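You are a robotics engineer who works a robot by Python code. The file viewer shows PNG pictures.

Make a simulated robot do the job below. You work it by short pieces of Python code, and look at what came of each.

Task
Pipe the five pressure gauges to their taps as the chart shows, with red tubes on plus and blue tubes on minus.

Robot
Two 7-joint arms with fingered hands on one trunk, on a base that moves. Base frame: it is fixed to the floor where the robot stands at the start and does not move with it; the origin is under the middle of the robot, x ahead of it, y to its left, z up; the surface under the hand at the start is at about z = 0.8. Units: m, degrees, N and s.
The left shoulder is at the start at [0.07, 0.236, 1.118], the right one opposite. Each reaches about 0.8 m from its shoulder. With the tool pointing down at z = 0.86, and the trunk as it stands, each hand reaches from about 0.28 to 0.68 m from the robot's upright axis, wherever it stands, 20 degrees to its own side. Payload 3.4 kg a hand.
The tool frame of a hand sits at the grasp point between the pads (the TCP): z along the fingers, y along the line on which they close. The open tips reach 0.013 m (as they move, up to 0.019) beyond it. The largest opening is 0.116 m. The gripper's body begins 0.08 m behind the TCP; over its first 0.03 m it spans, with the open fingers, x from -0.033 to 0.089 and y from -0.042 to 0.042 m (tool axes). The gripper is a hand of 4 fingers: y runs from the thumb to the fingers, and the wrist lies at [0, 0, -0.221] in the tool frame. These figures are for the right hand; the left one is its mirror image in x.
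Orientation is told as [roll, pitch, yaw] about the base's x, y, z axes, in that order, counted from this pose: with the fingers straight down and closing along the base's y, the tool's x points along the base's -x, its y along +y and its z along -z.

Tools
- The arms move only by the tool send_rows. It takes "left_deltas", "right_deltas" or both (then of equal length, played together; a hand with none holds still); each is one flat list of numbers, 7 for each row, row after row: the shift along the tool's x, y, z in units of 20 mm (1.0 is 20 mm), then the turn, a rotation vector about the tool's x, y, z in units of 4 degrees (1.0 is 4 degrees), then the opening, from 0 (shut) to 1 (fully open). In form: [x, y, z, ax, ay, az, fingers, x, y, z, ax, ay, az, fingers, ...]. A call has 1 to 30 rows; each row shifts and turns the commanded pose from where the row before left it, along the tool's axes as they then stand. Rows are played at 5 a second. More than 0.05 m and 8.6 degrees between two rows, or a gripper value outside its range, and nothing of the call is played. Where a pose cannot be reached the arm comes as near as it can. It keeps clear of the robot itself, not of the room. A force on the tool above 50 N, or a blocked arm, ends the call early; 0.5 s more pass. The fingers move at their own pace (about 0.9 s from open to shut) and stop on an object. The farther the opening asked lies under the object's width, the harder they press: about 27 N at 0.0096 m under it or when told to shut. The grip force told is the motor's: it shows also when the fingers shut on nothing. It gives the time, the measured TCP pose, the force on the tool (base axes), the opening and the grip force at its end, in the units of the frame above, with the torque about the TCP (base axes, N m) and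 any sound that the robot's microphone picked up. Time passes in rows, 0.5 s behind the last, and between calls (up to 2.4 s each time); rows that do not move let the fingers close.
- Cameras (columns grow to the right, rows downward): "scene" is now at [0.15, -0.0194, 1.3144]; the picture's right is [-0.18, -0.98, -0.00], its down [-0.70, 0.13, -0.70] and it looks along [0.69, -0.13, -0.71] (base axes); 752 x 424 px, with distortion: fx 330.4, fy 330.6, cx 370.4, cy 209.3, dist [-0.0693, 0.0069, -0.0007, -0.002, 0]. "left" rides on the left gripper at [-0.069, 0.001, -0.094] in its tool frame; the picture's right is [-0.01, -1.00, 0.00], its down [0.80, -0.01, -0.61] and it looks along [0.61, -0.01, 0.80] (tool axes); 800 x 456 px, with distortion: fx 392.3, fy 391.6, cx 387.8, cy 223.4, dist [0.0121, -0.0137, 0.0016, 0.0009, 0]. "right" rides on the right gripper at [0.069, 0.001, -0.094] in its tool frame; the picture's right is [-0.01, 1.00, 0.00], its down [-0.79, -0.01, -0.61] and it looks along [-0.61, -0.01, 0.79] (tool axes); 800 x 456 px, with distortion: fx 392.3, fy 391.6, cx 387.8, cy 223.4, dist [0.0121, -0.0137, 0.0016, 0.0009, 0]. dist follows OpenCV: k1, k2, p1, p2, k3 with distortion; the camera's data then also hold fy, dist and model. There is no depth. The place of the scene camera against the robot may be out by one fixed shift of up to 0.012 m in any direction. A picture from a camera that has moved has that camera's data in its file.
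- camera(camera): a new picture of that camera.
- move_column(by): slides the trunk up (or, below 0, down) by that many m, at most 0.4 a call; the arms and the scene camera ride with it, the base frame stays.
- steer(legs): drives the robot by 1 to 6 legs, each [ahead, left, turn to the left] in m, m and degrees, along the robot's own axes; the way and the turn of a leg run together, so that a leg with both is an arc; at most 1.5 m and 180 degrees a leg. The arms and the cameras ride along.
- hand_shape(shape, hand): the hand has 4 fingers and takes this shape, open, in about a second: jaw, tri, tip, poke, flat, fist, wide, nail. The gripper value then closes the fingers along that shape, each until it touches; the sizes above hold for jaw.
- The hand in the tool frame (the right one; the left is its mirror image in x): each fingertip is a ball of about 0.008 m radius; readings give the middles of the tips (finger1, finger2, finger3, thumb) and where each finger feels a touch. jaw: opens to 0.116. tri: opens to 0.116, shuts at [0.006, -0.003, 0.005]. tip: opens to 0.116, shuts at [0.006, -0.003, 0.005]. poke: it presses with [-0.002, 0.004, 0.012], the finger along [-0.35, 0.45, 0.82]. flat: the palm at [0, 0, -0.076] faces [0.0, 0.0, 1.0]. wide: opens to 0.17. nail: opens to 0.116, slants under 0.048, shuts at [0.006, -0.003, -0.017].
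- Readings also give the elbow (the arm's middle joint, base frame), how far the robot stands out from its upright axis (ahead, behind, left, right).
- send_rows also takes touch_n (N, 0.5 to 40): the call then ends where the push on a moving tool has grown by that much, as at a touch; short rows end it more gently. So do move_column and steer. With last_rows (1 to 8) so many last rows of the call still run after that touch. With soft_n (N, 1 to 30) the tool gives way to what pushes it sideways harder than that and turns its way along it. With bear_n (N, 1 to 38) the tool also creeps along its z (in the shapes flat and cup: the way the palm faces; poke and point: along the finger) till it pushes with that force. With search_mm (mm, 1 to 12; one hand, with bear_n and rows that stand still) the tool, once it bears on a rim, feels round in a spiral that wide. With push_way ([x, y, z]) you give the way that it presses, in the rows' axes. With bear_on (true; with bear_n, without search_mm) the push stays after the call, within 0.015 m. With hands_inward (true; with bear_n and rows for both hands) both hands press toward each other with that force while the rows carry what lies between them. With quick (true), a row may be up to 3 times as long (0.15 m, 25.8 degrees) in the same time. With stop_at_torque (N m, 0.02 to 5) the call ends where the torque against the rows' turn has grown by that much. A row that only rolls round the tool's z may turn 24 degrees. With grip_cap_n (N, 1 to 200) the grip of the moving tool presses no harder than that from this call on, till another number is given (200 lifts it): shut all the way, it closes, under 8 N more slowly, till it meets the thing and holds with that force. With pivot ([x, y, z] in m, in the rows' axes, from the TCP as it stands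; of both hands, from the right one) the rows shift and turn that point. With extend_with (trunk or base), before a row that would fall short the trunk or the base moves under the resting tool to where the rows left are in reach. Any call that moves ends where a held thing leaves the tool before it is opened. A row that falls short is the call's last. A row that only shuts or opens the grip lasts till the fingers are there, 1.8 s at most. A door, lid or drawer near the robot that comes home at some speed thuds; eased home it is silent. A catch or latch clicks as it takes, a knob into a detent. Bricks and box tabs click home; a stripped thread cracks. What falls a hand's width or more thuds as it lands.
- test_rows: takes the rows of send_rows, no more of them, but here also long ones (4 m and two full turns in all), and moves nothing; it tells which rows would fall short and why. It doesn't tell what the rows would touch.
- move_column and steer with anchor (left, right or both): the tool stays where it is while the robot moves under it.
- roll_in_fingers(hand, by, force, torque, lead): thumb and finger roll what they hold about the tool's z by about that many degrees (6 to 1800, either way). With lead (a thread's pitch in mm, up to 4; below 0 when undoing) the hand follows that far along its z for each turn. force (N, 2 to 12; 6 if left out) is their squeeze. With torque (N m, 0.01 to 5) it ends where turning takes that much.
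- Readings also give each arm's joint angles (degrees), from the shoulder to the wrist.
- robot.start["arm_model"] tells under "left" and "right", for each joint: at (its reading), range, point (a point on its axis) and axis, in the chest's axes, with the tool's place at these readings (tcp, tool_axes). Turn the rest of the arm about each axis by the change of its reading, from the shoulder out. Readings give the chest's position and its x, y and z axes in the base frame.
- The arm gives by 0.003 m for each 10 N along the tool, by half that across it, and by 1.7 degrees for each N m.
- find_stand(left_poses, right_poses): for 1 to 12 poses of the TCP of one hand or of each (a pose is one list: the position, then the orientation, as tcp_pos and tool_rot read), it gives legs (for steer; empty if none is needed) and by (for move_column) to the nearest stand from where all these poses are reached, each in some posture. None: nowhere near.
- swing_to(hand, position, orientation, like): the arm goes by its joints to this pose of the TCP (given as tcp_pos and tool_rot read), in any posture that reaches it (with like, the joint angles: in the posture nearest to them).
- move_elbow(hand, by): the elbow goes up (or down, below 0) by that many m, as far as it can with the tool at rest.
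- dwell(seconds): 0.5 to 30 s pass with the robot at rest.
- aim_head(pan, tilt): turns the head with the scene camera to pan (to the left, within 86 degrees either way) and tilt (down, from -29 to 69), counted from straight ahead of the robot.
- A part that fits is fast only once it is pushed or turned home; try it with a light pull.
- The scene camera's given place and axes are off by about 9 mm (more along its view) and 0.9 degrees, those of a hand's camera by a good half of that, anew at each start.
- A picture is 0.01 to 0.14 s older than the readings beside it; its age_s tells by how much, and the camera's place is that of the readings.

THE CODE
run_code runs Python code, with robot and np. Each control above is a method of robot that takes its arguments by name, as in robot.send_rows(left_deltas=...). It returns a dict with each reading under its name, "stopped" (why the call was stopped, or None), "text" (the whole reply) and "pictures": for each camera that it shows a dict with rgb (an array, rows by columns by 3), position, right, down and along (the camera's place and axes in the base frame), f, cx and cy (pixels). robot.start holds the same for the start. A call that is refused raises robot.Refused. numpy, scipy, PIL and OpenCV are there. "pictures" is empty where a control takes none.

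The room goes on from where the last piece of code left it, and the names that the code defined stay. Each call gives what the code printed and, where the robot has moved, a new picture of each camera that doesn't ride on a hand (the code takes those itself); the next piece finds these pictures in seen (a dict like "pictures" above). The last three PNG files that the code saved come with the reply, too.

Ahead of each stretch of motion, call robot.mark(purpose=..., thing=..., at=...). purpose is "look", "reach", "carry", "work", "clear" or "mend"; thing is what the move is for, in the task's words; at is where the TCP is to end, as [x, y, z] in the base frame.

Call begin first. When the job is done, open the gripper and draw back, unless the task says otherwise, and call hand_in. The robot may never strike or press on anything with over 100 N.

Request:
begin()

```text
The code runs in /workdir/runs/start0.
time_s: 0.0
left_tcp_pos: [0.4029, 0.0878, 1.2717]
left_tool_rot: [0.0, -0.1, 0.0]
left_contact_force: [0.0, 0.9, 0.0]
left_wrist_torque: [0.01, 0.02, -0.04]
left_grip_width: 0.116
left_finger_force: 0.0
left_shape: jaw
left_fingertips: [[-0.0188, 0.0654, 0.0045], [0.0186, 0.0663, 0.0048], [0.0189, -0.0665, 0.0045], [-0.0197, -0.066, 0.0049]]
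left_joint angles: [148.2, 15.8, -106.4, 63.8, -39.2, 115.1, -38.5]
left_elbow: [0.221, 0.287, 1.3411]
right_tcp_pos: [0.4278, -0.3123, 0.9891]
right_tool_rot: [0.1, 0.2, 0.0]
right_contact_force: [0.9, 0.0, -0.1]
right_wrist_torque: [0.02, 0.04, -0.01]
right_grip_width: 0.1157
right_finger_force: 0.0
right_shape: jaw
right_fingertips: [[0.0193, 0.0662, 0.0049], [-0.0191, 0.0659, 0.0045], [-0.0193, -0.0664, 0.0043], [0.0189, -0.0663, 0.0052]]
right_joint angles: [66.5, 64.6, -45.2, 110.9, -91.4, 115.1, 132.0]
right_elbow: [0.2012, -0.4737, 1.0842]
trunk travel left (down, up): [-0.625, 0.315]
robot x, y, heading: [-0.0023, -0.0039, 0.1]
stands out: [0.498, 0.263, 0.357, 0.55]
chest position: [0.0029, -0.0013, 1.1176]
chest axes: [[1.0, 0.0, -0.0024], [0.0, 1.0, 0.001], [0.0024, -0.001, 1.0]]
head pan, tilt: [-10.6, 45.3]
at 0 s; pictures: scene
```

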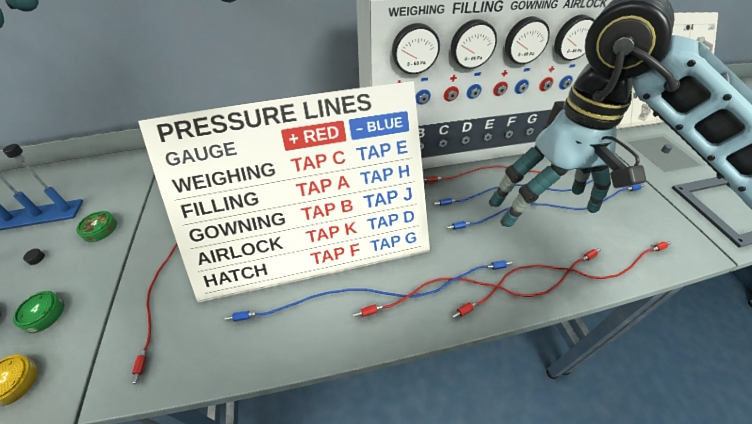

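```python
import numpy as np, cv2, json
from PIL import Image
s=robot.start
print(s.keys())
print(s['arm_model'])
for k,v in s['pictures'].items():
    print(k,{a:(b if a!='rgb' else b.shape) for a,b in v.items()})
def save(p,name,scale=1,crop=None):
    im=p['rgb'] if isinstance(p,dict) else p
    if crop is not None:
        x0,y0,x1,y1=crop; im=im[y0:y1,x0:x1]
    im=cv2.resize(im,None,fx=scale,fy=scale,interpolation=cv2.INTER_CUBIC)
    Image.fromarray(im).save(name)
P={}
for c in ['scene','left','right']:
    r=robot.camera(camera=c)
    P[c]=r['pictures'][c]
    print(c,{a:(b if a!='rgb' else b.shape) for a,b in P[c].items()})
save(P['scene'],'s.png',2);save(P['left'],'l.png',1.5);save(P['right'],'r.png',1.5)
```

```text
dict_keys(['stopped', 'text', 'time_s', 'left_tcp_pos', 'left_tool_rot', 'left_contact_force', 'left_wrist_torque', 'left_grip_width', 'left_finger_force', 'left_shape', 'left_fingertips', 'left_joint angles', 'left_elbow', 'right_tcp_pos', 'right_tool_rot', 'right_contact_force', 'right_wrist_torque', 'right_grip_width', 'right_finger_force', 'right_shape', 'right_fingertips', 'right_joint angles', 'right_elbow', 'trunk travel left (down, up)', 'robot x, y, heading', 'stands out', 'chest position', 'chest axes', 'head pan, tilt', 'pictures', 'arm_model'])
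{'left': {'at': [148.23, 15.8, -106.44, 63.78, -39.25, 115.14, -38.54], 'range': [[-66.0, 170.0], [-23.0, 147.0], [-147.0, 147.0], [2.0, 144.0], [-164.0, 164.0], [-115.0, 115.0], [-172.0, 172.0]], 'point': [[0.0673, 0.1703, 0.0001], [0.0673, 0.2372, 0.0], [0.1087, 0.2596, 0.0672], [0.2162, 0.2854, 0.2262], [0.279, 0.2354, 0.2879], [0.3949, 0.0895, 0.3765], [0.3952, 0.0894, 0.3215]], 'axis': [[0.0, -1.0, 0.001], [-0.8514, 0.0005, 0.5245], [-0.5047, -0.2731, -0.819], [0.7762, 0.2717, -0.5689], [-0.562, 0.7072, -0.4289], [0.7819, 0.6233, 0.0033], [-0.0054, 0.0015, 1.0]], 'slides': [False, False, False, False, False, False, False], 'tcp': [0.3961, 0.0891, 0.155], 'tool_axes': [[-1.0, -0.0003, -0.0054], [-0.0003, 1.0, -0.0015], [0.0054, -0.0015, -1.0]]}, 'right': {'at': [66.48, 64.6, -45.19, 110.88, -91.38, 115.14, 132.04], 'range': [[-66.0, 170.0], [-23.0, 147.0], [-147.0, 147.0], [2.0, 144.0], [-164.0, 164.0], [-115.0, 115.0], [-172.0, 172.0]], 'point': [[0.0673, -0.1681, 0.0004], [0.0673, -0.235, 0.0005], [0.0996, -0.3091, -0.0134], [0.1999, -0.4734, -0.0346], [0.2844, -0.4355, 0.0063], [0.4228, -0.3103, 0.0944], [0.423, -0.3104, 0.0394]], 'axis': [[0.0, -1.0, 0.001], [-0.3969, -0.0009, -0.9179], [0.3937, -0.9035, -0.1693], [-0.3027, -0.3014, 0.9042], [0.6707, 0.6067, 0.4267], [-0.6697, 0.7426, -0.0033], [0.0038, -0.001, -1.0]], 'slides': [False, False, False, False, False, False, False], 'tcp': [0.4237, -0.3105, -0.127], 'tool_axes': [[-1.0, 0.0, -0.0038], [0.0, 1.0, -0.001], [0.0038, -0.001, -1.0]]}}
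scene {'position': array([ 0.15  , -0.0194,  1.3144]), 'right': array([-1.836e-01, -9.830e-01, -5.000e-04]), 'down': array([-0.7006,  0.1312, -0.7014]), 'along': array([ 0.6895, -0.1284, -0.7128]), 'f': 330.4, 'cx': 370.4, 'cy': 209.3, 'fy': 330.6, 'dist': array([-0.0693,  0.0069, -0.0007, -0.002 ,  0.    ]), 'model': 'radial', 'age_s': 0.046, 'rgb': (424, 752, 3)}
right {'position': array([ 0.3584, -0.3109,  1.0825]), 'right': array([0.0092, 1.    , 0.002 ]), 'down': array([ 0.7951, -0.0086,  0.6063]), 'along': array([ 0.6063, -0.0041, -0.7952]), 'f': 392.3, 'cx': 387.8, 'cy': 223.4, 'fy': 391.6, 'dist': array([ 0.0121, -0.0137,  0.0016,  0.0009,  0.    ]), 'model': 'radial', 'age_s': 0.046, 'rgb': (456, 800, 3)}
left {'position': array([0.4719, 0.0856, 1.3661]), 'right': array([ 9.e-03, -1.e+00, -1.e-04]), 'down': array([-0.796 , -0.0073,  0.6051]), 'along': array([-0.6051, -0.0053, -0.7961]), 'f': 392.3, 'cx': 387.8, 'cy': 223.4, 'fy': 391.6, 'dist': array([ 0.0121, -0.0137,  0.0016,  0.0009,  0.    ]), 'model': 'radial', 'age_s': 0.024, 'rgb': (456, 800, 3)}
scene {'position': array([ 0.15  , -0.0194,  1.3144]), 'right': array([-1.836e-01, -9.830e-01, -5.000e-04]), 'down': array([-0.7006,  0.1312, -0.7014]), 'along': array([ 0.6895, -0.1284, -0.7128]), 'f': 330.4, 'cx': 370.4, 'cy': 209.3, 'fy': 330.6, 'dist': array([-0.0693,  0.0069, -0.0007, -0.002 ,  0.    ]), 'model': 'radial', 'age_s': 0.046, 'rgb': (424, 752, 3)}
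left {'position': array([0.4719, 0.0856, 1.3661]), 'right': array([ 9.e-03, -1.e+00, -1.e-04]), 'down': array([-0.796 , -0.0073,  0.6051]), 'along': array([-0.6051, -0.0053, -0.7961]), 'f': 392.3, 'cx': 387.8, 'cy': 223.4, 'fy': 391.6, 'dist': array([ 0.0121, -0.0137,  0.0016,  0.0009,  0.    ]), 'model': 'radial', 'age_s': 0.024, 'rgb': (456, 800, 3)}
right {'position': array([ 0.3584, -0.3109,  1.0825]), 'right': array([0.0092, 1.    , 0.002 ]), 'down': array([ 0.7951, -0.0086,  0.6063]), 'along': array([ 0.6063, -0.0041, -0.7952]), 'f': 392.3, 'cx': 387.8, 'cy': 223.4, 'fy': 391.6, 'dist': array([ 0.0121, -0.0137,  0.0016,  0.0009,  0.    ]), 'model': 'radial', 'age_s': 0.046, 'rgb': (456, 800, 3)}
at 0 s; pictures: s.png, l.png, r.png
```

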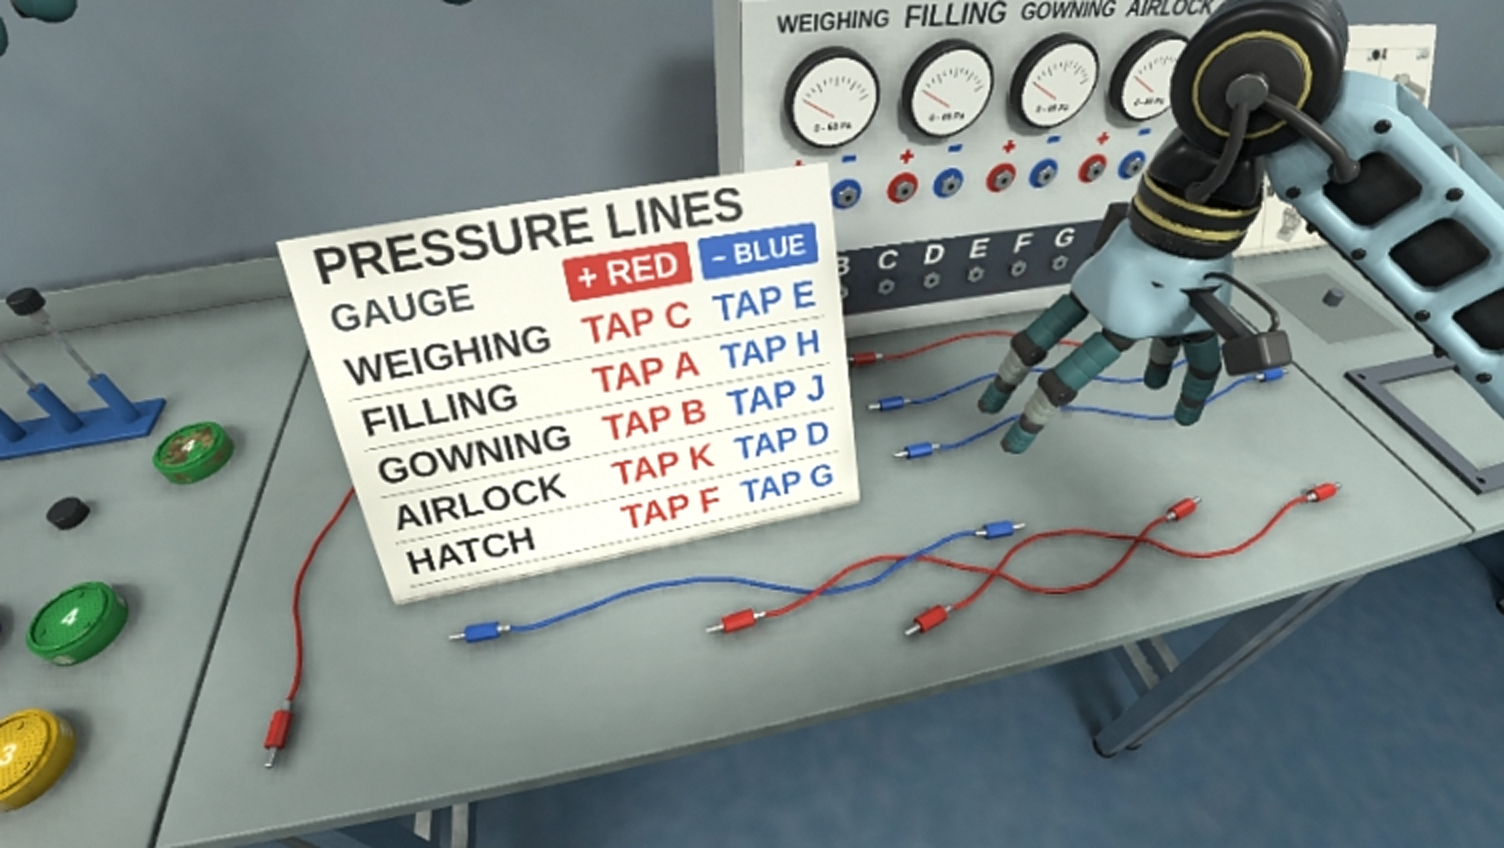

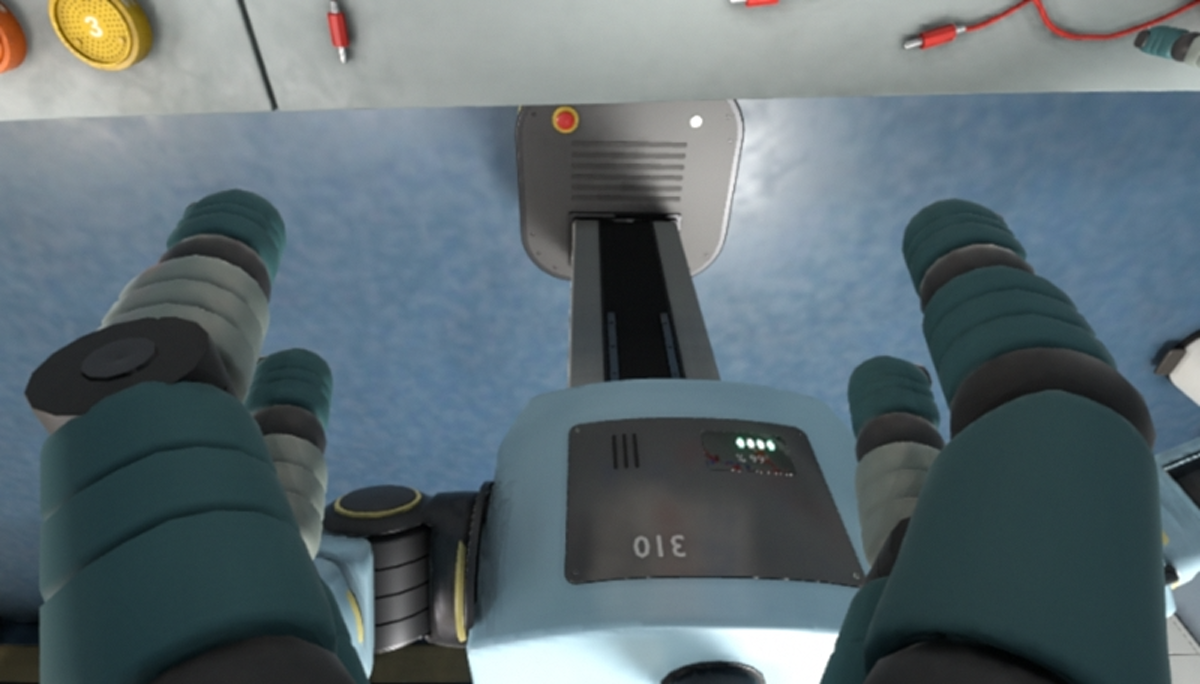

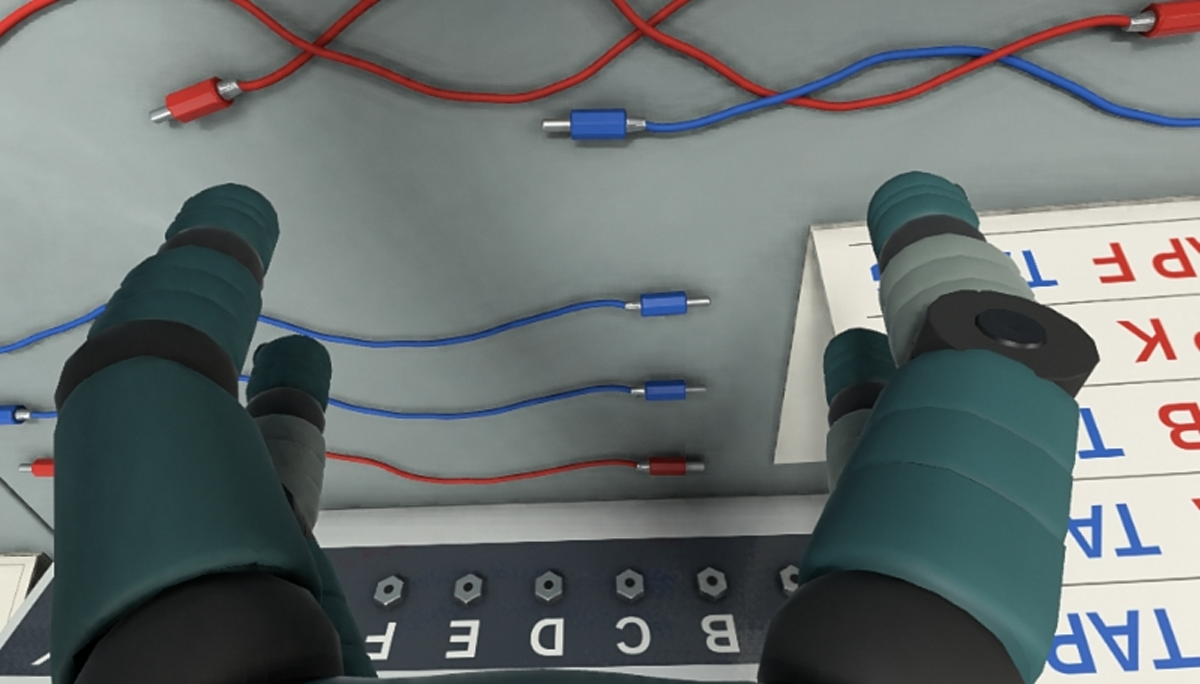

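```python
def K(p): return np.array([[p['f'],0,p['cx']],[0,p['fy'],p['cy']],[0,0,1.]])
def Rc(p):
    R=np.stack([p['right'],p['down'],p['along']],1)
    u,s,vt=np.linalg.svd(R); return u@vt
def ray(p,uv):
    n=cv2.undistortPointsIter(np.array([[uv]],float),K(p),np.array(p['dist'],float),None,None,(3,50,1e-9))[0,0]
    d=Rc(p)@np.array([n[0],n[1],1.]); return np.array(p['position']),d/np.linalg.norm(d)
def onz(p,uv,z=0.8):
    o,d=ray(p,uv); return o+d*(z-o[2])/d[2]
def onplane(p,uv,p0,n):
    o,d=ray(p,uv); return o+d*np.dot(np.array(p0)-o,n)/np.dot(d,n)
def proj(p,X):
    X=np.atleast_2d(np.array(X,float)); c=(X-p['position'])@Rc(p)
    return cv2.projectPoints(c,np.zeros(3),np.zeros(3),K(p),np.array(p['dist'],float))[0][:,0]
def tri(obs):
    A=np.zeros((3,3));b=np.zeros(3);rs=[]
    for p,uv in obs:
        o,d=ray(p,uv);M=np.eye(3)-np.outer(d,d);A+=M;b+=M@o;rs.append((M,o))
    X=np.linalg.solve(A,b); return X,[round(float(np.linalg.norm(M@(X-o))),4) for M,o in rs]
np.set_printoptions(precision=4,suppress=True,linewidth=160)
S=P['scene'];Rr=P['right']
for n,a,b in [('blue1 tip',(1024,526),(545,125)),('blue1 body',(998,529),(598,124)),('redbody',(1182,510),(197,101)),('b2',(918,451),(663,303)),('b3',(890,404),(665,390)),('r',(864,359),(668,466)),('C',(886,287),(630,584)),('D',(931,281),(548,585)),('E',(976,274),(468,588)),('F',(1018,268),(388,590)),('chart corner',(858,501),(810,227))]:
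    print(n,tri([(S,np.array(a)/2),(Rr,np.array(b)/1.5)]))
for n,a in [('chart bl',(395,603)),('chart br',(858,501)),('front edge',(160,843)),('front edge2',(1470,533)),('back',(310,340)),('panel',(850,335)),('r1',(278,728)),('b1a',(482,632)),('r2a',(738,622)),('r3a',(928,620)),('r3b',(1320,493)),('b2b',(1268,375))]:
    print(n,onz(S,np.array(a)/2))
```

```text
blue1 tip (array([ 0.4347, -0.3267,  0.8383]), [0.0012, 0.0012])
blue1 body (array([ 0.4368, -0.3044,  0.8353]), [0.0001, 0.0001])
redbody (array([ 0.4153, -0.4603,  0.8546]), [0.0074, 0.0074])
b2 (array([ 0.5351, -0.269 ,  0.8315]), [0.0047, 0.0047])
b3 (array([ 0.6008, -0.2632,  0.8303]), [0.007, 0.007])
r (array([ 0.6713, -0.2566,  0.8311]), [0.0091, 0.0091])
C (array([ 0.715 , -0.286 ,  0.8912]), [0.0113, 0.0113])
D (array([ 0.7149, -0.3382,  0.8923]), [0.012, 0.012])
E (array([ 0.7103, -0.3882,  0.8977]), [0.0132, 0.0132])
F (array([ 0.7113, -0.4389,  0.8988]), [0.0141, 0.0141])
chart corner (array([ 0.4976, -0.1973,  0.8188]), [0.0039, 0.0039])
chart bl [0.4811 0.2256 0.8   ]
chart br [ 0.5156 -0.2039  0.8   ]
front edge [0.3102 0.3655 0.8   ]
front edge2 [ 0.3502 -0.8109  0.8   ]
back [0.8867 0.4022 0.8   ]
panel [ 0.7667 -0.2735  0.8   ]
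r1 [0.3833 0.3004 0.8   ]
b1a [0.4405 0.1474 0.8   ]
r2a [ 0.4117 -0.0657  0.8   ]
r3a [ 0.3825 -0.2245  0.8   ]
r3b [ 0.4297 -0.6843  0.8   ]
b2b [ 0.6013 -0.7649  0.8   ]
at 0 s; pictures: none, as the robot has not moved
```

```python
robot.mark(purpose="look",thing="gauge panel and tubes",at=[0.4278,-0.3123,0.9891])
r=robot.aim_head(pan=-38,tilt=33)
print(r['text'])
S1=robot.camera(camera='scene')['pictures']['scene']
save(S1,'s.png',2)
```

```text
time_s: 1.3
left_tcp_pos: [0.4026, 0.0879, 1.2714]
left_tool_rot: [0.1, -0.1, 0.0]
left_contact_force: [0.3, -0.1, 0.3]
left_wrist_torque: [0.06, 0.0, 0.01]
left_grip_width: 0.116
left_finger_force: 0.0
left_shape: jaw
left_fingertips: [[-0.0188, 0.0654, 0.0045], [0.0186, 0.0663, 0.0048], [0.0189, -0.0665, 0.0045], [-0.0197, -0.066, 0.0049]]
left_joint angles: [148.2, 15.8, -106.4, 63.9, -39.2, 115.2, -38.5]
left_elbow: [0.221, 0.287, 1.3411]
right_tcp_pos: [0.4282, -0.3121, 0.9893]
right_tool_rot: [0.1, 0.2, 0.0]
right_contact_force: [-0.3, -0.2, -0.8]
right_wrist_torque: [-0.02, -0.02, 0.01]
right_grip_width: 0.1157
right_finger_force: 0.1
right_shape: jaw
right_fingertips: [[0.0193, 0.0662, 0.0049], [-0.0191, 0.0659, 0.0045], [-0.0193, -0.0664, 0.0043], [0.0189, -0.0663, 0.0052]]
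right_joint angles: [66.5, 64.5, -45.2, 110.7, -91.4, 115.2, 132.0]
right_elbow: [0.2035, -0.471, 1.0818]
trunk travel left (down, up): [-0.625, 0.315]
robot x, y, heading: [-0.0023, -0.0039, 0.1]
stands out: [0.497, 0.263, 0.357, 0.55]
chest position: [0.0029, -0.0013, 1.1176]
chest axes: [[1.0, 0.0, -0.0024], [0.0, 1.0, 0.001], [0.0024, -0.001, 1.0]]
head pan, tilt: [-37.9, 33.0]
at 1 s; pictures: scene, s.png
```

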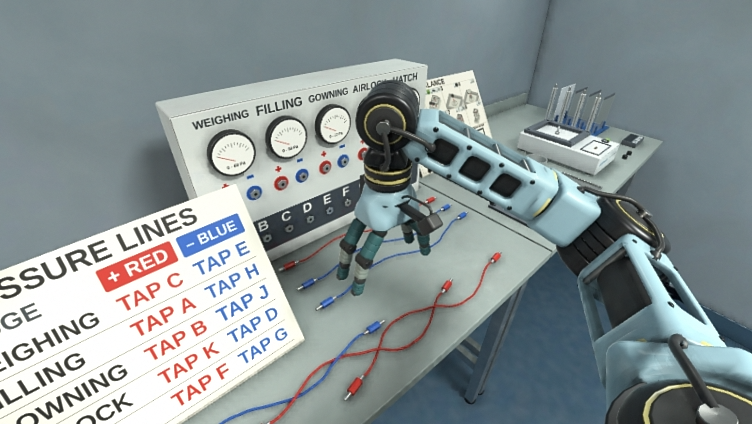

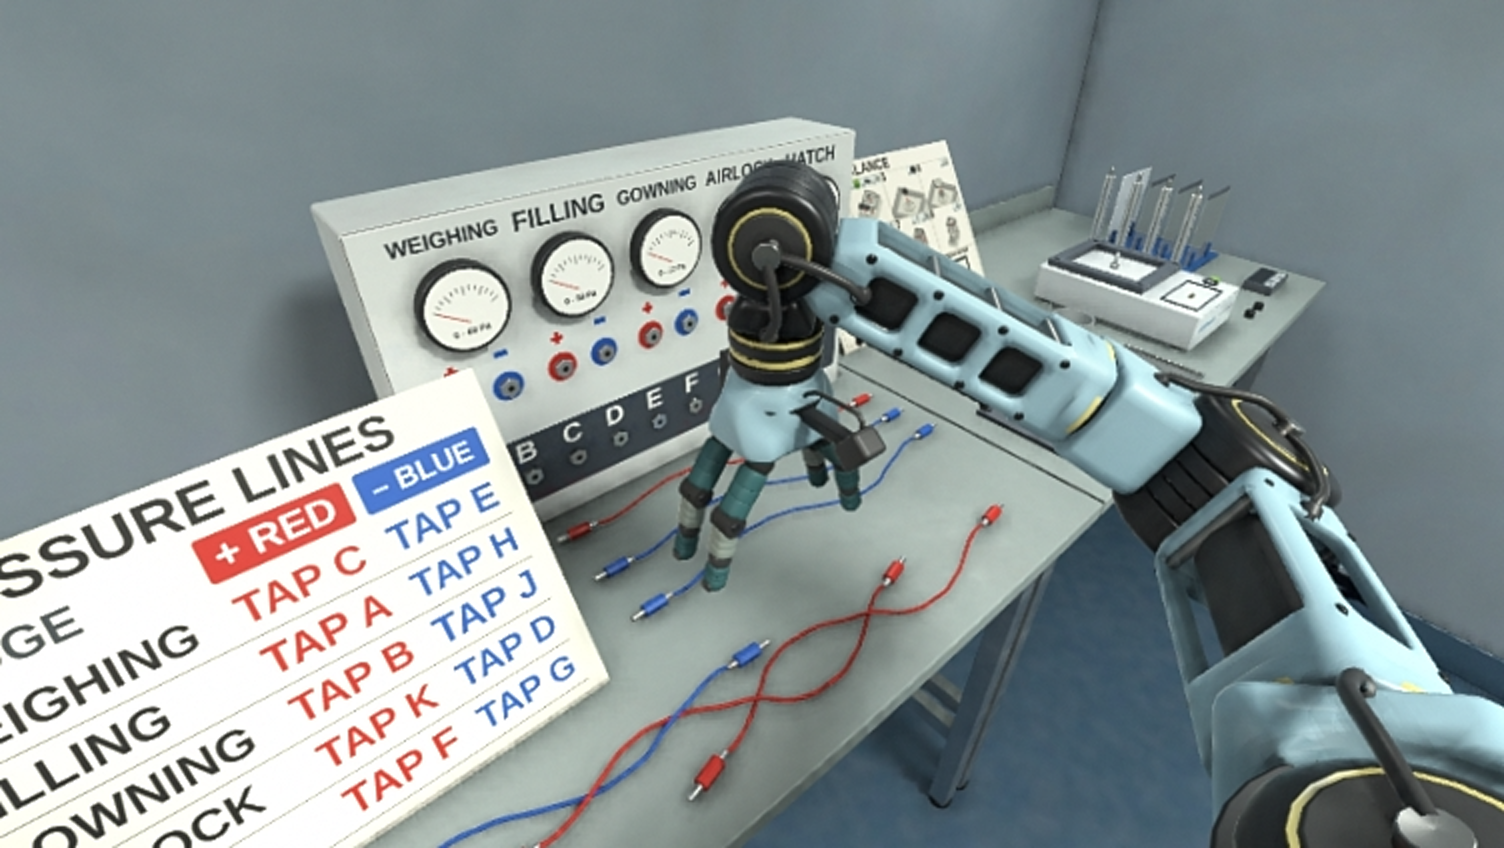

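```python
for z in (0.8,0.815,0.825):
    a=onz(S,np.array((395,603))/2,z);b=onz(S,np.array((858,501))/2,z);L=np.linalg.norm(a-b)
    o,d1=ray(S,np.array((278,241))/2);o,d2=ray(S,np.array((828,163))/2)
    from scipy.optimize import least_squares
    f=lambda t:np.r_[(o+d1*t[0])-(o+d2*t[1])-(a-b)]
    t=least_squares(f,[.5,.5]).x
    print(z,a,b,L,o+d1*t[0],o+d2*t[1])
    print(' right cam', onz(Rr,np.array((810,227))/1.5,z),onz(Rr,np.array((775,463))/1.5,z), 'panel foot',onz(Rr,np.array((320,510))/1.5,z),onz(Rr,np.array((825,493))/1.5,z))
Lf=P['left']
print('left cam',tri([(S,np.array((278,728))/2),(Lf,np.array((338,30))/1.5)]),tri([(S,np.array((928,620))/2),(Lf,np.array((938,36))/1.5)]))
print(S1['position'])
for n,a,b in [('C',(578,457),(630,584)),('D',(621,438),(548,585)),('E',(659,421),(468,588)),('F',(695,405),(388,590)),('b2',(653,604),(663,303)),('blue1',(748,656),(598,124))]:
    print(n,tri([(S1,np.array(a)/2),(Rr,np.array(b)/1.5)]))
save(S,'s.png',5,(400,20,620,170));save(Rr,'r.png',4,(330,40,500,230))
```

```text
0.8 [0.4811 0.2256 0.8   ] [ 0.5156 -0.2039  0.8   ] 0.43084714356035436 [0.6297 0.2389 1.0705] [ 0.6657 -0.1904  1.0735]
 right cam [ 0.503 -0.191  0.8  ] [ 0.6915 -0.1739  0.8   ] panel foot [ 0.7426 -0.5174  0.8   ] [ 0.726  -0.1298  0.8   ]
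0.815 [0.4714 0.2184 0.815 ] [ 0.505  -0.1985  0.815 ] 0.41828356044720255 [0.6157 0.2314 1.0777] [ 0.6506 -0.1854  1.0805]
 right cam [ 0.4953 -0.1973  0.815 ] [ 0.6738 -0.1812  0.815 ] panel foot [ 0.7222 -0.5064  0.815 ] [ 0.7065 -0.1394  0.815 ]
0.825 [0.465  0.2137 0.825 ] [ 0.4979 -0.1949  0.825 ] 0.40990783837176803 [0.6064 0.2264 1.0824] [ 0.6406 -0.1821  1.0852]
 right cam [ 0.4902 -0.2016  0.825 ] [ 0.662 -0.186  0.825] panel foot [ 0.7086 -0.4991  0.825 ] [ 0.6935 -0.1458  0.825 ]
left cam (array([0.3755, 0.2897, 0.8171]), [0.0, 0.0]) (array([ 0.3752, -0.2173,  0.8154]), [0.0009, 0.0009])
[ 0.1399 -0.0688  1.3368]
C (array([ 0.7154, -0.2865,  0.8891]), [0.0099, 0.0099])
D (array([ 0.7119, -0.339 ,  0.8928]), [0.0113, 0.0113])
E (array([ 0.7136, -0.3904,  0.8938]), [0.012, 0.012])
F (array([ 0.7184, -0.4438,  0.8924]), [0.0131, 0.0131])
b2 (array([ 0.532 , -0.2696,  0.8348]), [0.0041, 0.0041])
blue1 (array([ 0.4352, -0.3053,  0.8343]), [0.0019, 0.0019])
at 1 s; pictures: s.png, r.png
```

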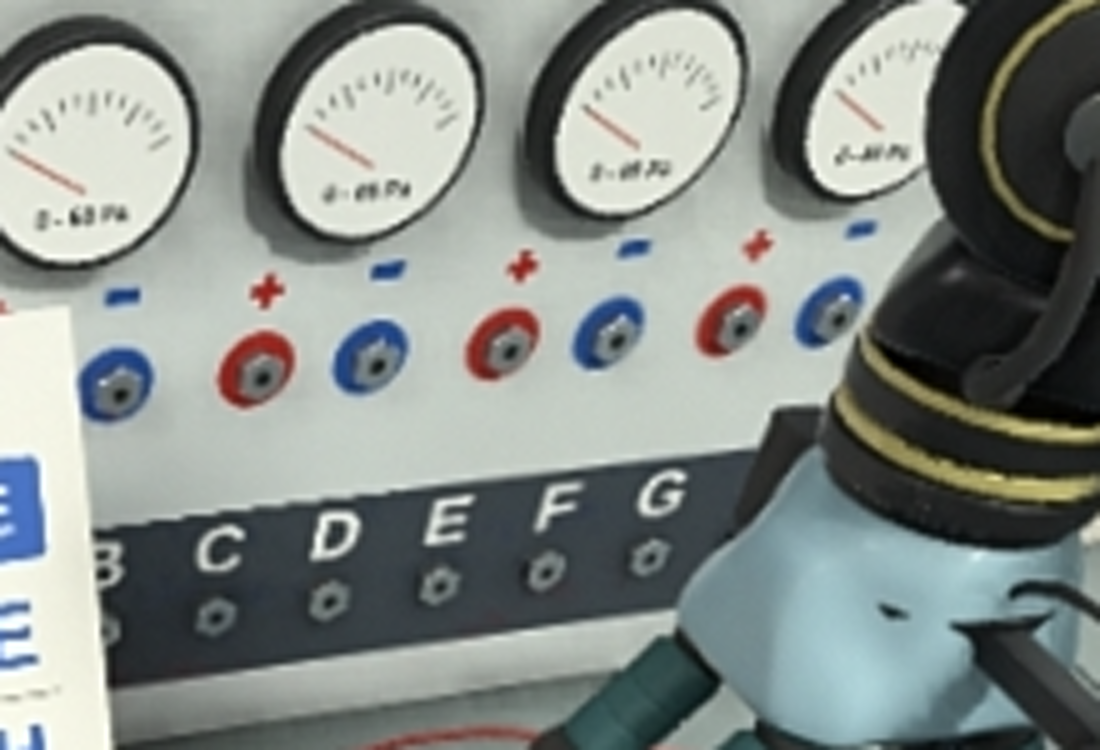

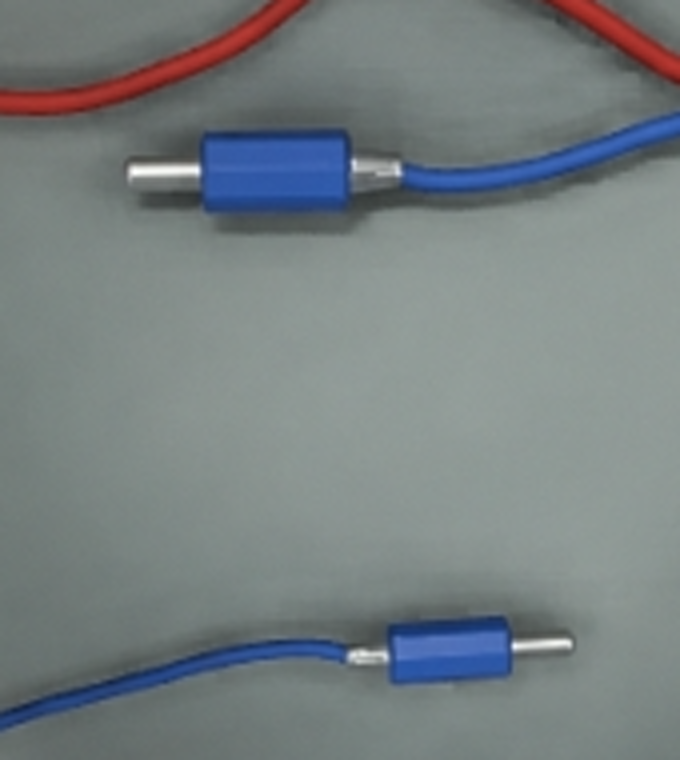

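```python
robot.mark(purpose="reach",thing="first tube's plug",at=[0.4278,-0.3123,0.9891])
r=robot.hand_shape(shape='tip',hand='right')
print(r['text'])
R1=robot.camera(camera='right')['pictures']['right']
S2=robot.camera(camera='scene')['pictures']['scene']
save(R1,'r.png',1.5);save(S2,'s.png',4,(290,130,500,330))
```

```text
time_s: 2.2
left_tcp_pos: [0.4025, 0.0879, 1.2714]
left_tool_rot: [0.1, -0.1, 0.0]
left_contact_force: [0.6, 0.8, 0.8]
left_wrist_torque: [-0.01, -0.03, -0.02]
left_grip_width: 0.116
left_finger_force: 0.0
left_shape: jaw
left_fingertips: [[-0.0188, 0.0654, 0.0045], [0.0186, 0.0663, 0.0048], [0.0189, -0.0665, 0.0045], [-0.0197, -0.066, 0.0049]]
left_joint angles: [148.2, 15.8, -106.4, 63.9, -39.2, 115.2, -38.5]
left_elbow: [0.221, 0.287, 1.3411]
right_tcp_pos: [0.4281, -0.3121, 0.9893]
right_tool_rot: [0.1, 0.2, 0.0]
right_contact_force: [0.5, -0.5, 0.6]
right_wrist_torque: [-0.02, -0.01, 0.01]
right_grip_width: 0.1157
right_finger_force: 0.0
right_shape: tip
right_fingertips: [[0.0193, 0.0662, 0.0049], [-0.0191, 0.0659, 0.0045], [-0.0193, -0.0664, 0.0043], [0.0189, -0.0663, 0.0052]]
right_joint angles: [66.5, 64.5, -45.2, 110.7, -91.4, 115.2, 132.0]
right_elbow: [0.2035, -0.471, 1.0818]
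trunk travel left (down, up): [-0.625, 0.315]
robot x, y, heading: [-0.0023, -0.0039, 0.1]
stands out: [0.497, 0.263, 0.357, 0.55]
chest position: [0.0029, -0.0013, 1.1176]
chest axes: [[1.0, 0.0, -0.0024], [0.0, 1.0, 0.001], [0.0024, -0.001, 1.0]]
head pan, tilt: [-37.9, 33.0]
at 2 s; pictures: scene, r.png, s.png
```

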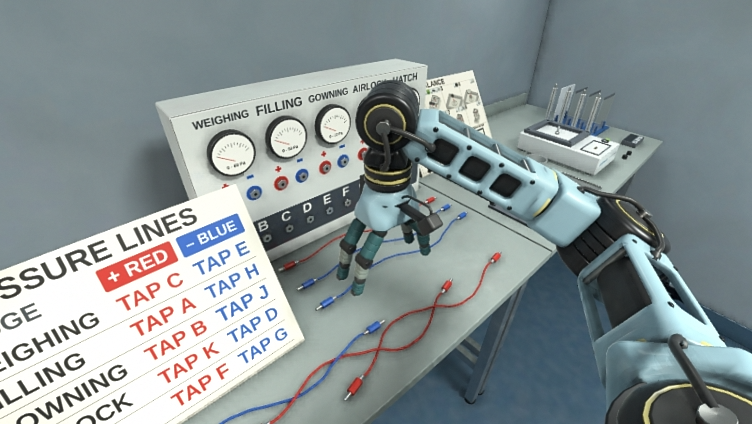

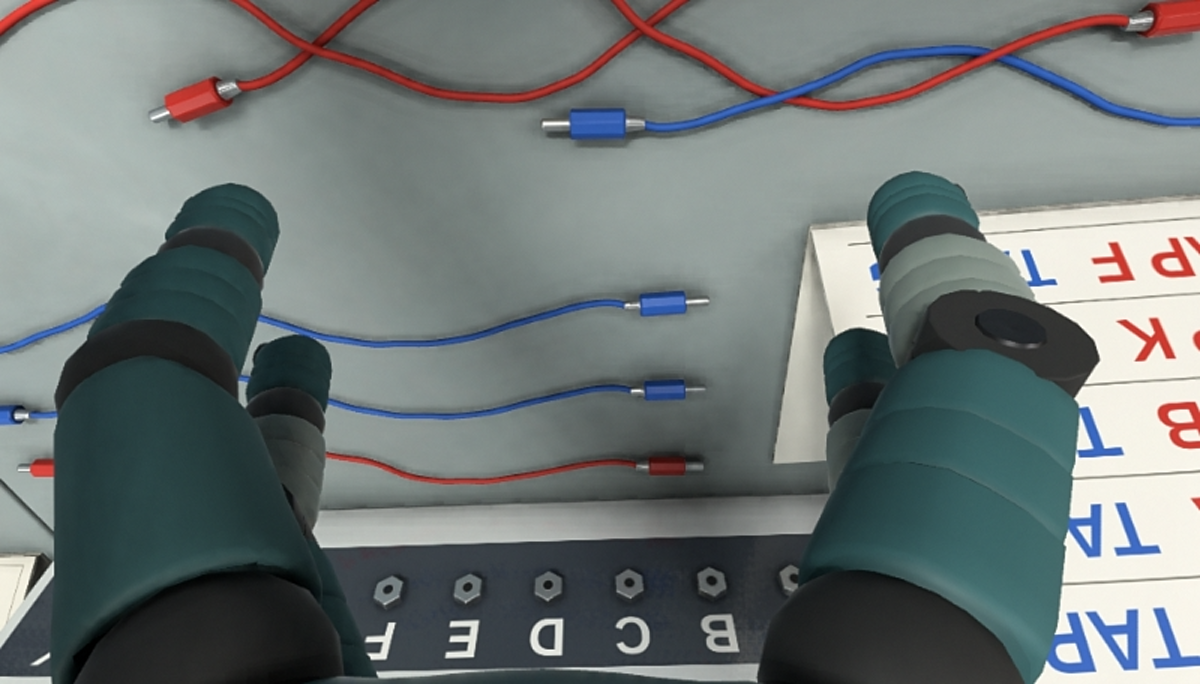

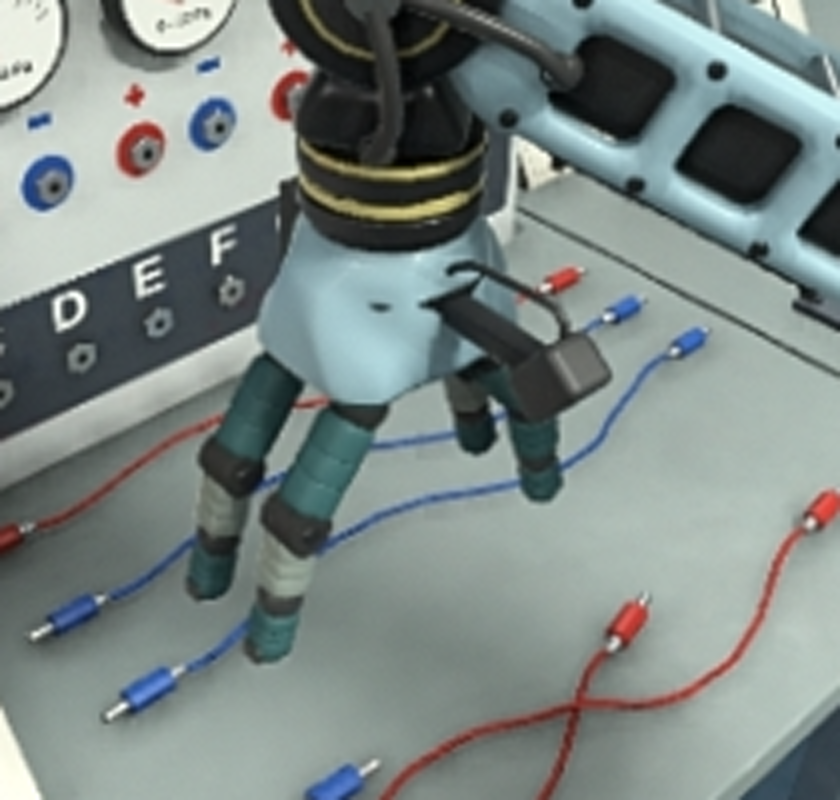

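```python
r=robot.send_rows(right_deltas=[0,0,0,0,0,0,0.28])
print(r['right_grip_width'],r['right_fingertips'],r['pictures'].keys())
R2=robot.camera(camera='right')['pictures']['right']
S2=robot.camera(camera='scene')['pictures']['scene']
save(R2,'r.png',1.5);save(S2,'s.png',4,(290,130,500,330))
```

```text
0.0305 [[0.0181, 0.0242, 0.005], [-0.0187, 0.0242, 0.005], [-0.0197, -0.0245, 0.0052], [0.0187, -0.0239, 0.0052]] dict_keys([])
at 5 s; pictures: scene, r.png, s.png
```

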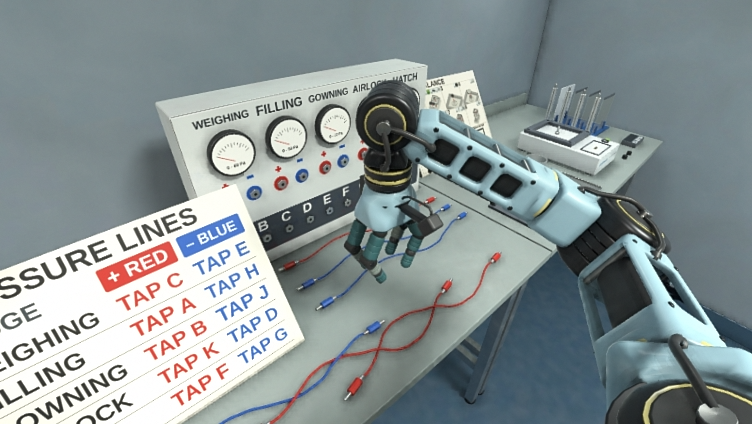

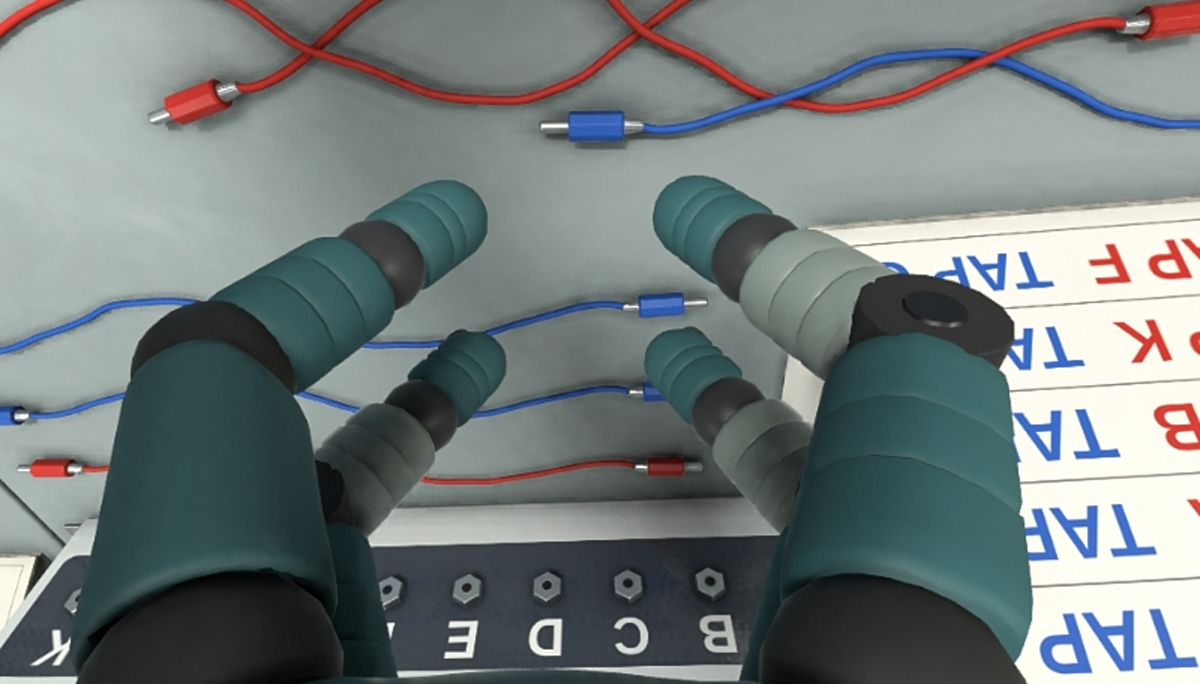

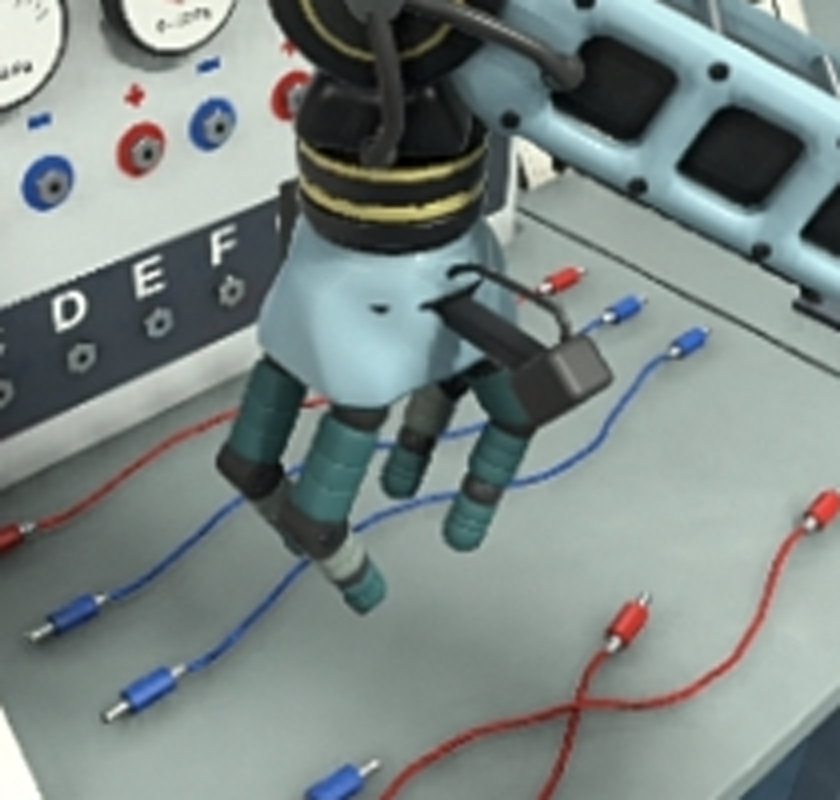

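```python
from scipy.spatial.transform import Rotation as Ro, Slerp
R0=np.diag([-1.,1,-1])
def rpy2R(a): return Ro.from_euler('xyz',a,degrees=True).as_matrix()@R0
def R2rpy(R): return Ro.from_matrix(R@R0).as_euler('xyz',degrees=True)
ST={'r':r}
def upd(r):
    ST['r']=r; return r
def pose(h,r=None):
    r=r or ST['r']; return np.array(r[h+'_tcp_pos'],float),rpy2R(r[h+'_tool_rot'])
AM=robot.start['arm_model']
def fk(h,q,chest):
    m=AM[h]; R=np.eye(3);t=np.zeros(3);pts=[];axs=[]
    for i in range(7):
        a=np.array(m['axis'][i]);a=a/np.linalg.norm(a);p=np.array(m['point'][i])
        pts.append(R@p+t+chest);axs.append(R@a)
        th=np.radians(q[i]-m['at'][i]);Kx=np.array([[0,-a[2],a[1]],[a[2],0,-a[0]],[-a[1],a[0],0]])
        Ri=np.eye(3)+np.sin(th)*Kx+(1-np.cos(th))*Kx@Kx
        t=R@(p-Ri@p)+t;R=R@Ri
    return R@np.array(m['tcp'])+t+chest,R@np.array(m['tool_axes']).T,np.array(pts),np.array(axs)
def ik(h,p,R,chest,q0,it=80,center=0.0):
    rg=np.array(AM[h]['range']);q=np.array(q0,float);mid=rg.mean(1);hw=(rg[:,1]-rg[:,0])/2
    for k in range(it):
        x,Rx,pts,axs=fk(h,q,chest)
        e=np.r_[p-x,0.2*Ro.from_matrix(R@Rx.T).as_rotvec()]
        if np.linalg.norm(e)<2e-4 and (center==0 or k>25): break
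        J=np.vstack([np.cross(axs,x-pts).T,0.2*axs.T])
        Jp=J.T@np.linalg.inv(J@J.T+1e-4*np.eye(6))
        dq=Jp@e
        if center and k<it-10: dq+=(np.eye(7)-Jp@J)@(-center*((q-mid)/hw)**5)
        dq=np.degrees(dq);dq*=min(1,15/np.abs(dq).max())
        q=np.clip(q+dq,rg[:,0],rg[:,1])
    x,Rx,pts,axs=fk(h,q,chest)
    return q,np.linalg.norm(np.r_[p-x,0.2*Ro.from_matrix(R@Rx.T).as_rotvec()]),pts
SG={'right':1,'left':-1}
def Rflat(h,yaw,th=70,roll=0):
    # plug frame: a=plug axis (horizontal, heading yaw), u=up; camera side of the hand is up
    y=np.radians(yaw);t=np.radians(th)
    a=np.array([np.cos(y),np.sin(y),0]);u=np.array([0,0,1.])
    z=a*np.sin(t)-u*np.cos(t);x=SG[h]*(a*np.cos(t)+u*np.sin(t))
    R=np.stack([x,np.cross(z,x),z],1)
    return Ro.from_rotvec(a*np.radians(roll)).as_matrix()@R
PIN={'right':np.array([-0.019,0,0.005]),'left':np.array([0.019,0,0.005])}
def tcp_for(h,pinch,R): return np.array(pinch,float)-R@PIN[h]
ch=np.array(r['chest position'])
print(fk('right',r['right_joint angles'],ch)[:2],pose('right'))
print(fk('left',r['left_joint angles'],ch)[:2],pose('left'))
rng=np.random.default_rng(0)
def sols(h,p,R,chest,n=12):
    rg=np.array(AM[h]['range']);out=[]
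    for i in range(n):
        q,e,pts=ik(h,p,R,chest,rng.uniform(rg[:,0],rg[:,1])*0.7,center=0.5)
        if e<1e-3: out.append((np.min(np.minimum(q-rg[:,0],rg[:,1]-q)),q.round(0),pts[3].round(2)))
    return sorted(out,key=lambda a:-a[0])
for y,z in [(-0.24,0.88),(-0.44,0.88),(-0.65,0.88),(-0.44,1.0)]:
    R=Rflat('right',2.4)
    print(y,z)
    for o in sols('right',tcp_for('right',[0.69,y,z],R),R,ch+[0.03,-0.2,0.05])[:5]: print('  ',o)
```

```text
(array([ 0.4258, -0.3108,  0.9912]), array([[-1.    , -0.    ,  0.004 ],
       [-0.    ,  1.    , -0.0001],
       [-0.004 , -0.0001, -1.    ]])) (array([ 0.4275, -0.312 ,  0.9888]), array([[-1.    ,  0.    , -0.0035],
       [ 0.    ,  1.    ,  0.0017],
       [ 0.0035,  0.0017, -1.    ]]))
(array([0.3984, 0.0876, 1.2721]), array([[-1.    ,  0.0011,  0.0032],
       [ 0.0011,  1.    ,  0.0001],
       [-0.0032,  0.0001, -1.    ]])) (array([0.4025, 0.0879, 1.2714]), array([[-1.    , -0.    ,  0.0017],
       [-0.    ,  1.    ,  0.0017],
       [-0.0017,  0.0017, -1.    ]]))
-0.24 0.88
   (np.float64(20.612149326277034), array([  88.,   13., -124.,   84.,    8.,  -61., -151.]), array([ 0.37, -0.48,  1.14]))
   (np.float64(20.544992772482345), array([  88.,   13., -123.,   84.,    8.,  -61., -151.]), array([ 0.37, -0.48,  1.14]))
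   (np.float64(20.407154856827727), array([ 23.,  -3., -32.,  84., -32., -46., 134.]), array([ 0.23, -0.41,  0.93]))
   (np.float64(19.806262200787597), array([ 23.,  -3., -31.,  84., -32., -46., 133.]), array([ 0.23, -0.41,  0.93]))
   (np.float64(18.21631355879553), array([ 22.,  -5., -29.,  84., -33., -45., 131.]), array([ 0.22, -0.4 ,  0.93]))
-0.44 0.88
   (np.float64(33.151819488544284), array([ 13.,  10.,  -6.,  96.,   4., -38.,  98.]), array([ 0.19, -0.48,  0.91]))
   (np.float64(31.35893700770732), array([ 12.,   8.,  -5.,  96.,   4., -38.,  95.]), array([ 0.19, -0.47,  0.91]))
   (np.float64(30.415509775662912), array([ 12.,   7.,  -4.,  96.,   5., -38.,  94.]), array([ 0.19, -0.47,  0.91]))
   (np.float64(29.945866299423706), array([ 12.,   7.,  -4.,  96.,   5., -38.,  93.]), array([ 0.19, -0.47,  0.91]))
   (np.float64(29.888169786761036), array([ 12.,   7.,  -4.,  96.,   5., -38.,  93.]), array([ 0.19, -0.47,  0.91]))
-0.65 0.88
   (np.float64(65.53276345085003), array([ 21.,  56., -27.,  78.,  51., -13.,  99.]), array([ 0.18, -0.66,  1.03]))
   (np.float64(65.53241364086792), array([ 21.,  56., -26.,  78.,  52., -13.,  98.]), array([ 0.18, -0.66,  1.03]))
   (np.float64(65.53020946078486), array([ 20.,  54., -22.,  78.,  54., -15.,  93.]), array([ 0.18, -0.65,  1.02]))
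   (np.float64(65.52599936784185), array([ 17.,  50., -15.,  78.,  56., -19.,  84.]), array([ 0.18, -0.64,  1.  ]))
   (np.float64(55.447368827088646), array([ 15.,  32.,   6.,  78.,  55., -32.,  64.]), array([ 0.19, -0.59,  0.95]))
-0.44 1.0
   (np.float64(37.189141529593186), array([ 23.,  15.,  -8., 107.,   8., -58., 101.]), array([ 0.23, -0.5 ,  0.93]))
   (np.float64(34.161222617751264), array([ 22.,  11.,  -5., 107.,   7., -58.,  97.]), array([ 0.23, -0.49,  0.93]))
   (np.float64(32.94912709406199), array([ 22.,  10.,  -4., 107.,   7., -58.,  96.]), array([ 0.23, -0.48,  0.93]))
   (np.float64(10.171498213663), array([ 114.,   51., -133.,  107.,   10.,  -43., -162.]), array([ 0.28, -0.63,  1.23]))
at 5 s; pictures: none, as the robot has not moved
```

```python
from scipy.interpolate import PchipInterpolator
GR={'right':0.28,'left':1.0}
def plan(h,wps,v=0.036,w=7.0,start=None,g0=None,ease=True,nmin=1):
    """wps: list of (p,R,g). smooth path through all; returns list of (p,R,g)"""
    p0,Rs=start or pose(h)
    pts=[(p0,Rs,GR[h] if g0 is None else g0)]
    for wp in wps:
        pts.append((np.array(wp[0],float),wp[1] if wp[1] is not None else pts[-1][1],wp[2] if len(wp)>2 and wp[2] is not None else pts[-1][2]))
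    T=[0]
    for a,b in zip(pts[:-1],pts[1:]):
        T.append(T[-1]+max(np.linalg.norm(b[0]-a[0])/v,np.degrees(Ro.from_matrix(a[1].T@b[1]).magnitude())/w,1e-3))
    T=np.array(T)
    pf=PchipInterpolator(T,np.array([a[0] for a in pts]));sl=Slerp(T,Ro.from_matrix([a[1] for a in pts]))
    n=max(nmin,int(np.ceil(T[-1]))+(1 if ease and T[-1]>2 else 0))
    while True:
        wts=np.ones(n)
        if ease and n>2: wts[0]=0.55;wts[-1]=0.45
        ts=np.clip(np.cumsum(wts)/wts.sum()*T[-1],0,T[-1])
        out=[(pf(t),sl(t).as_matrix(),float(np.interp(t,T,[a[2] for a in pts]))) for t in ts]
        ok=all(np.linalg.norm(b[0]-a[0])<0.049 and np.degrees(Ro.from_matrix(a[1].T@b[1]).magnitude())<8.4 for a,b in zip([pts[0]]+out[:-1],out))
        if ok: return [pts[0]]+out
        n+=1
def torows(path):
    rows=[]
    for a,b in zip(path[:-1],path[1:]):
        rows.append(list(a[1].T@(b[0]-a[0])/0.02)+list(np.degrees(Ro.from_matrix(a[1].T@b[1]).as_rotvec())/4)+[float(np.clip(b[2],0,1))])
    return np.array(rows,float)
def brief(h,r=None):
    r=r or ST['r']
    snd=[l for l in r['text'].split('\n') if 'sound' in l.lower() or 'stopp' in l.lower() or 'short' in l.lower() or 'touch' in l.lower() or 'search' in l.lower()]
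    print(h,'t',r['time_s'],'p',r[h+'_tcp_pos'],'rot',r[h+'_tool_rot'],'F',r[h+'_contact_force'],'w',r[h+'_grip_width'],'gf',r[h+'_finger_force'],'q',r[h+'_joint angles'],'stop',r['stopped'],snd)
def send(h,rows,**kw):
    rows=np.array(rows,float).reshape(-1,7)
    nch=int(np.ceil(len(rows)/30))
    for c in np.array_split(rows,nch):
        r=upd(robot.send_rows(**{h+'_deltas':[float(x) for x in c.ravel()]},**kw));GR[h]=float(c[-1,6])
        if r['stopped']: break
    brief(h); return r
def go(h,wps,v=0.036,w=7.0,nmin=1,**kw):
    return send(h,torows(plan(h,wps,v,w,nmin=nmin)),**kw)
def test(h,wps,v=0.036,w=7.0):
    rows=torows(plan(h,wps,v,w))
    if len(rows)>30:
        path=plan(h,wps,v,w); idx=np.round(np.linspace(0,len(path)-1,31)).astype(int); rows=torows([path[i] for i in idx])
    t=robot.test_rows(**{h+'_deltas':[float(x) for x in rows.ravel()]})
    print(len(rows),t['text']); return t
def cam(c): return robot.camera(camera=c)['pictures'][c]
wp=[([0.62,0.14,1.27],Rflat('left',0,45),1.0)]
test('left',wp)
robot.mark(purpose="look",thing="tubes behind the chart",at=[0.62,0.14,1.27])
go('left',wp)
L1=cam('left');save(L1,'l.png',2)
```

```text
8 every row is in reach
left fingertips at the last pose, as now bent (base frame): [[0.635, 0.206, 1.28], [0.608, 0.206, 1.253], [0.608, 0.074, 1.253], [0.635, 0.074, 1.28]]
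left t 7.6 p [0.6181, 0.1407, 1.2702] rot [0.0, -44.9, -0.1] F [-0.7, -0.4, 0.7] w 0.116 gf 0.2 q [143.4, 23.2, -114.7, 69.9, -74.8, 72.9, -47.2] stop None []
at 8 s; pictures: scene, l.png
```

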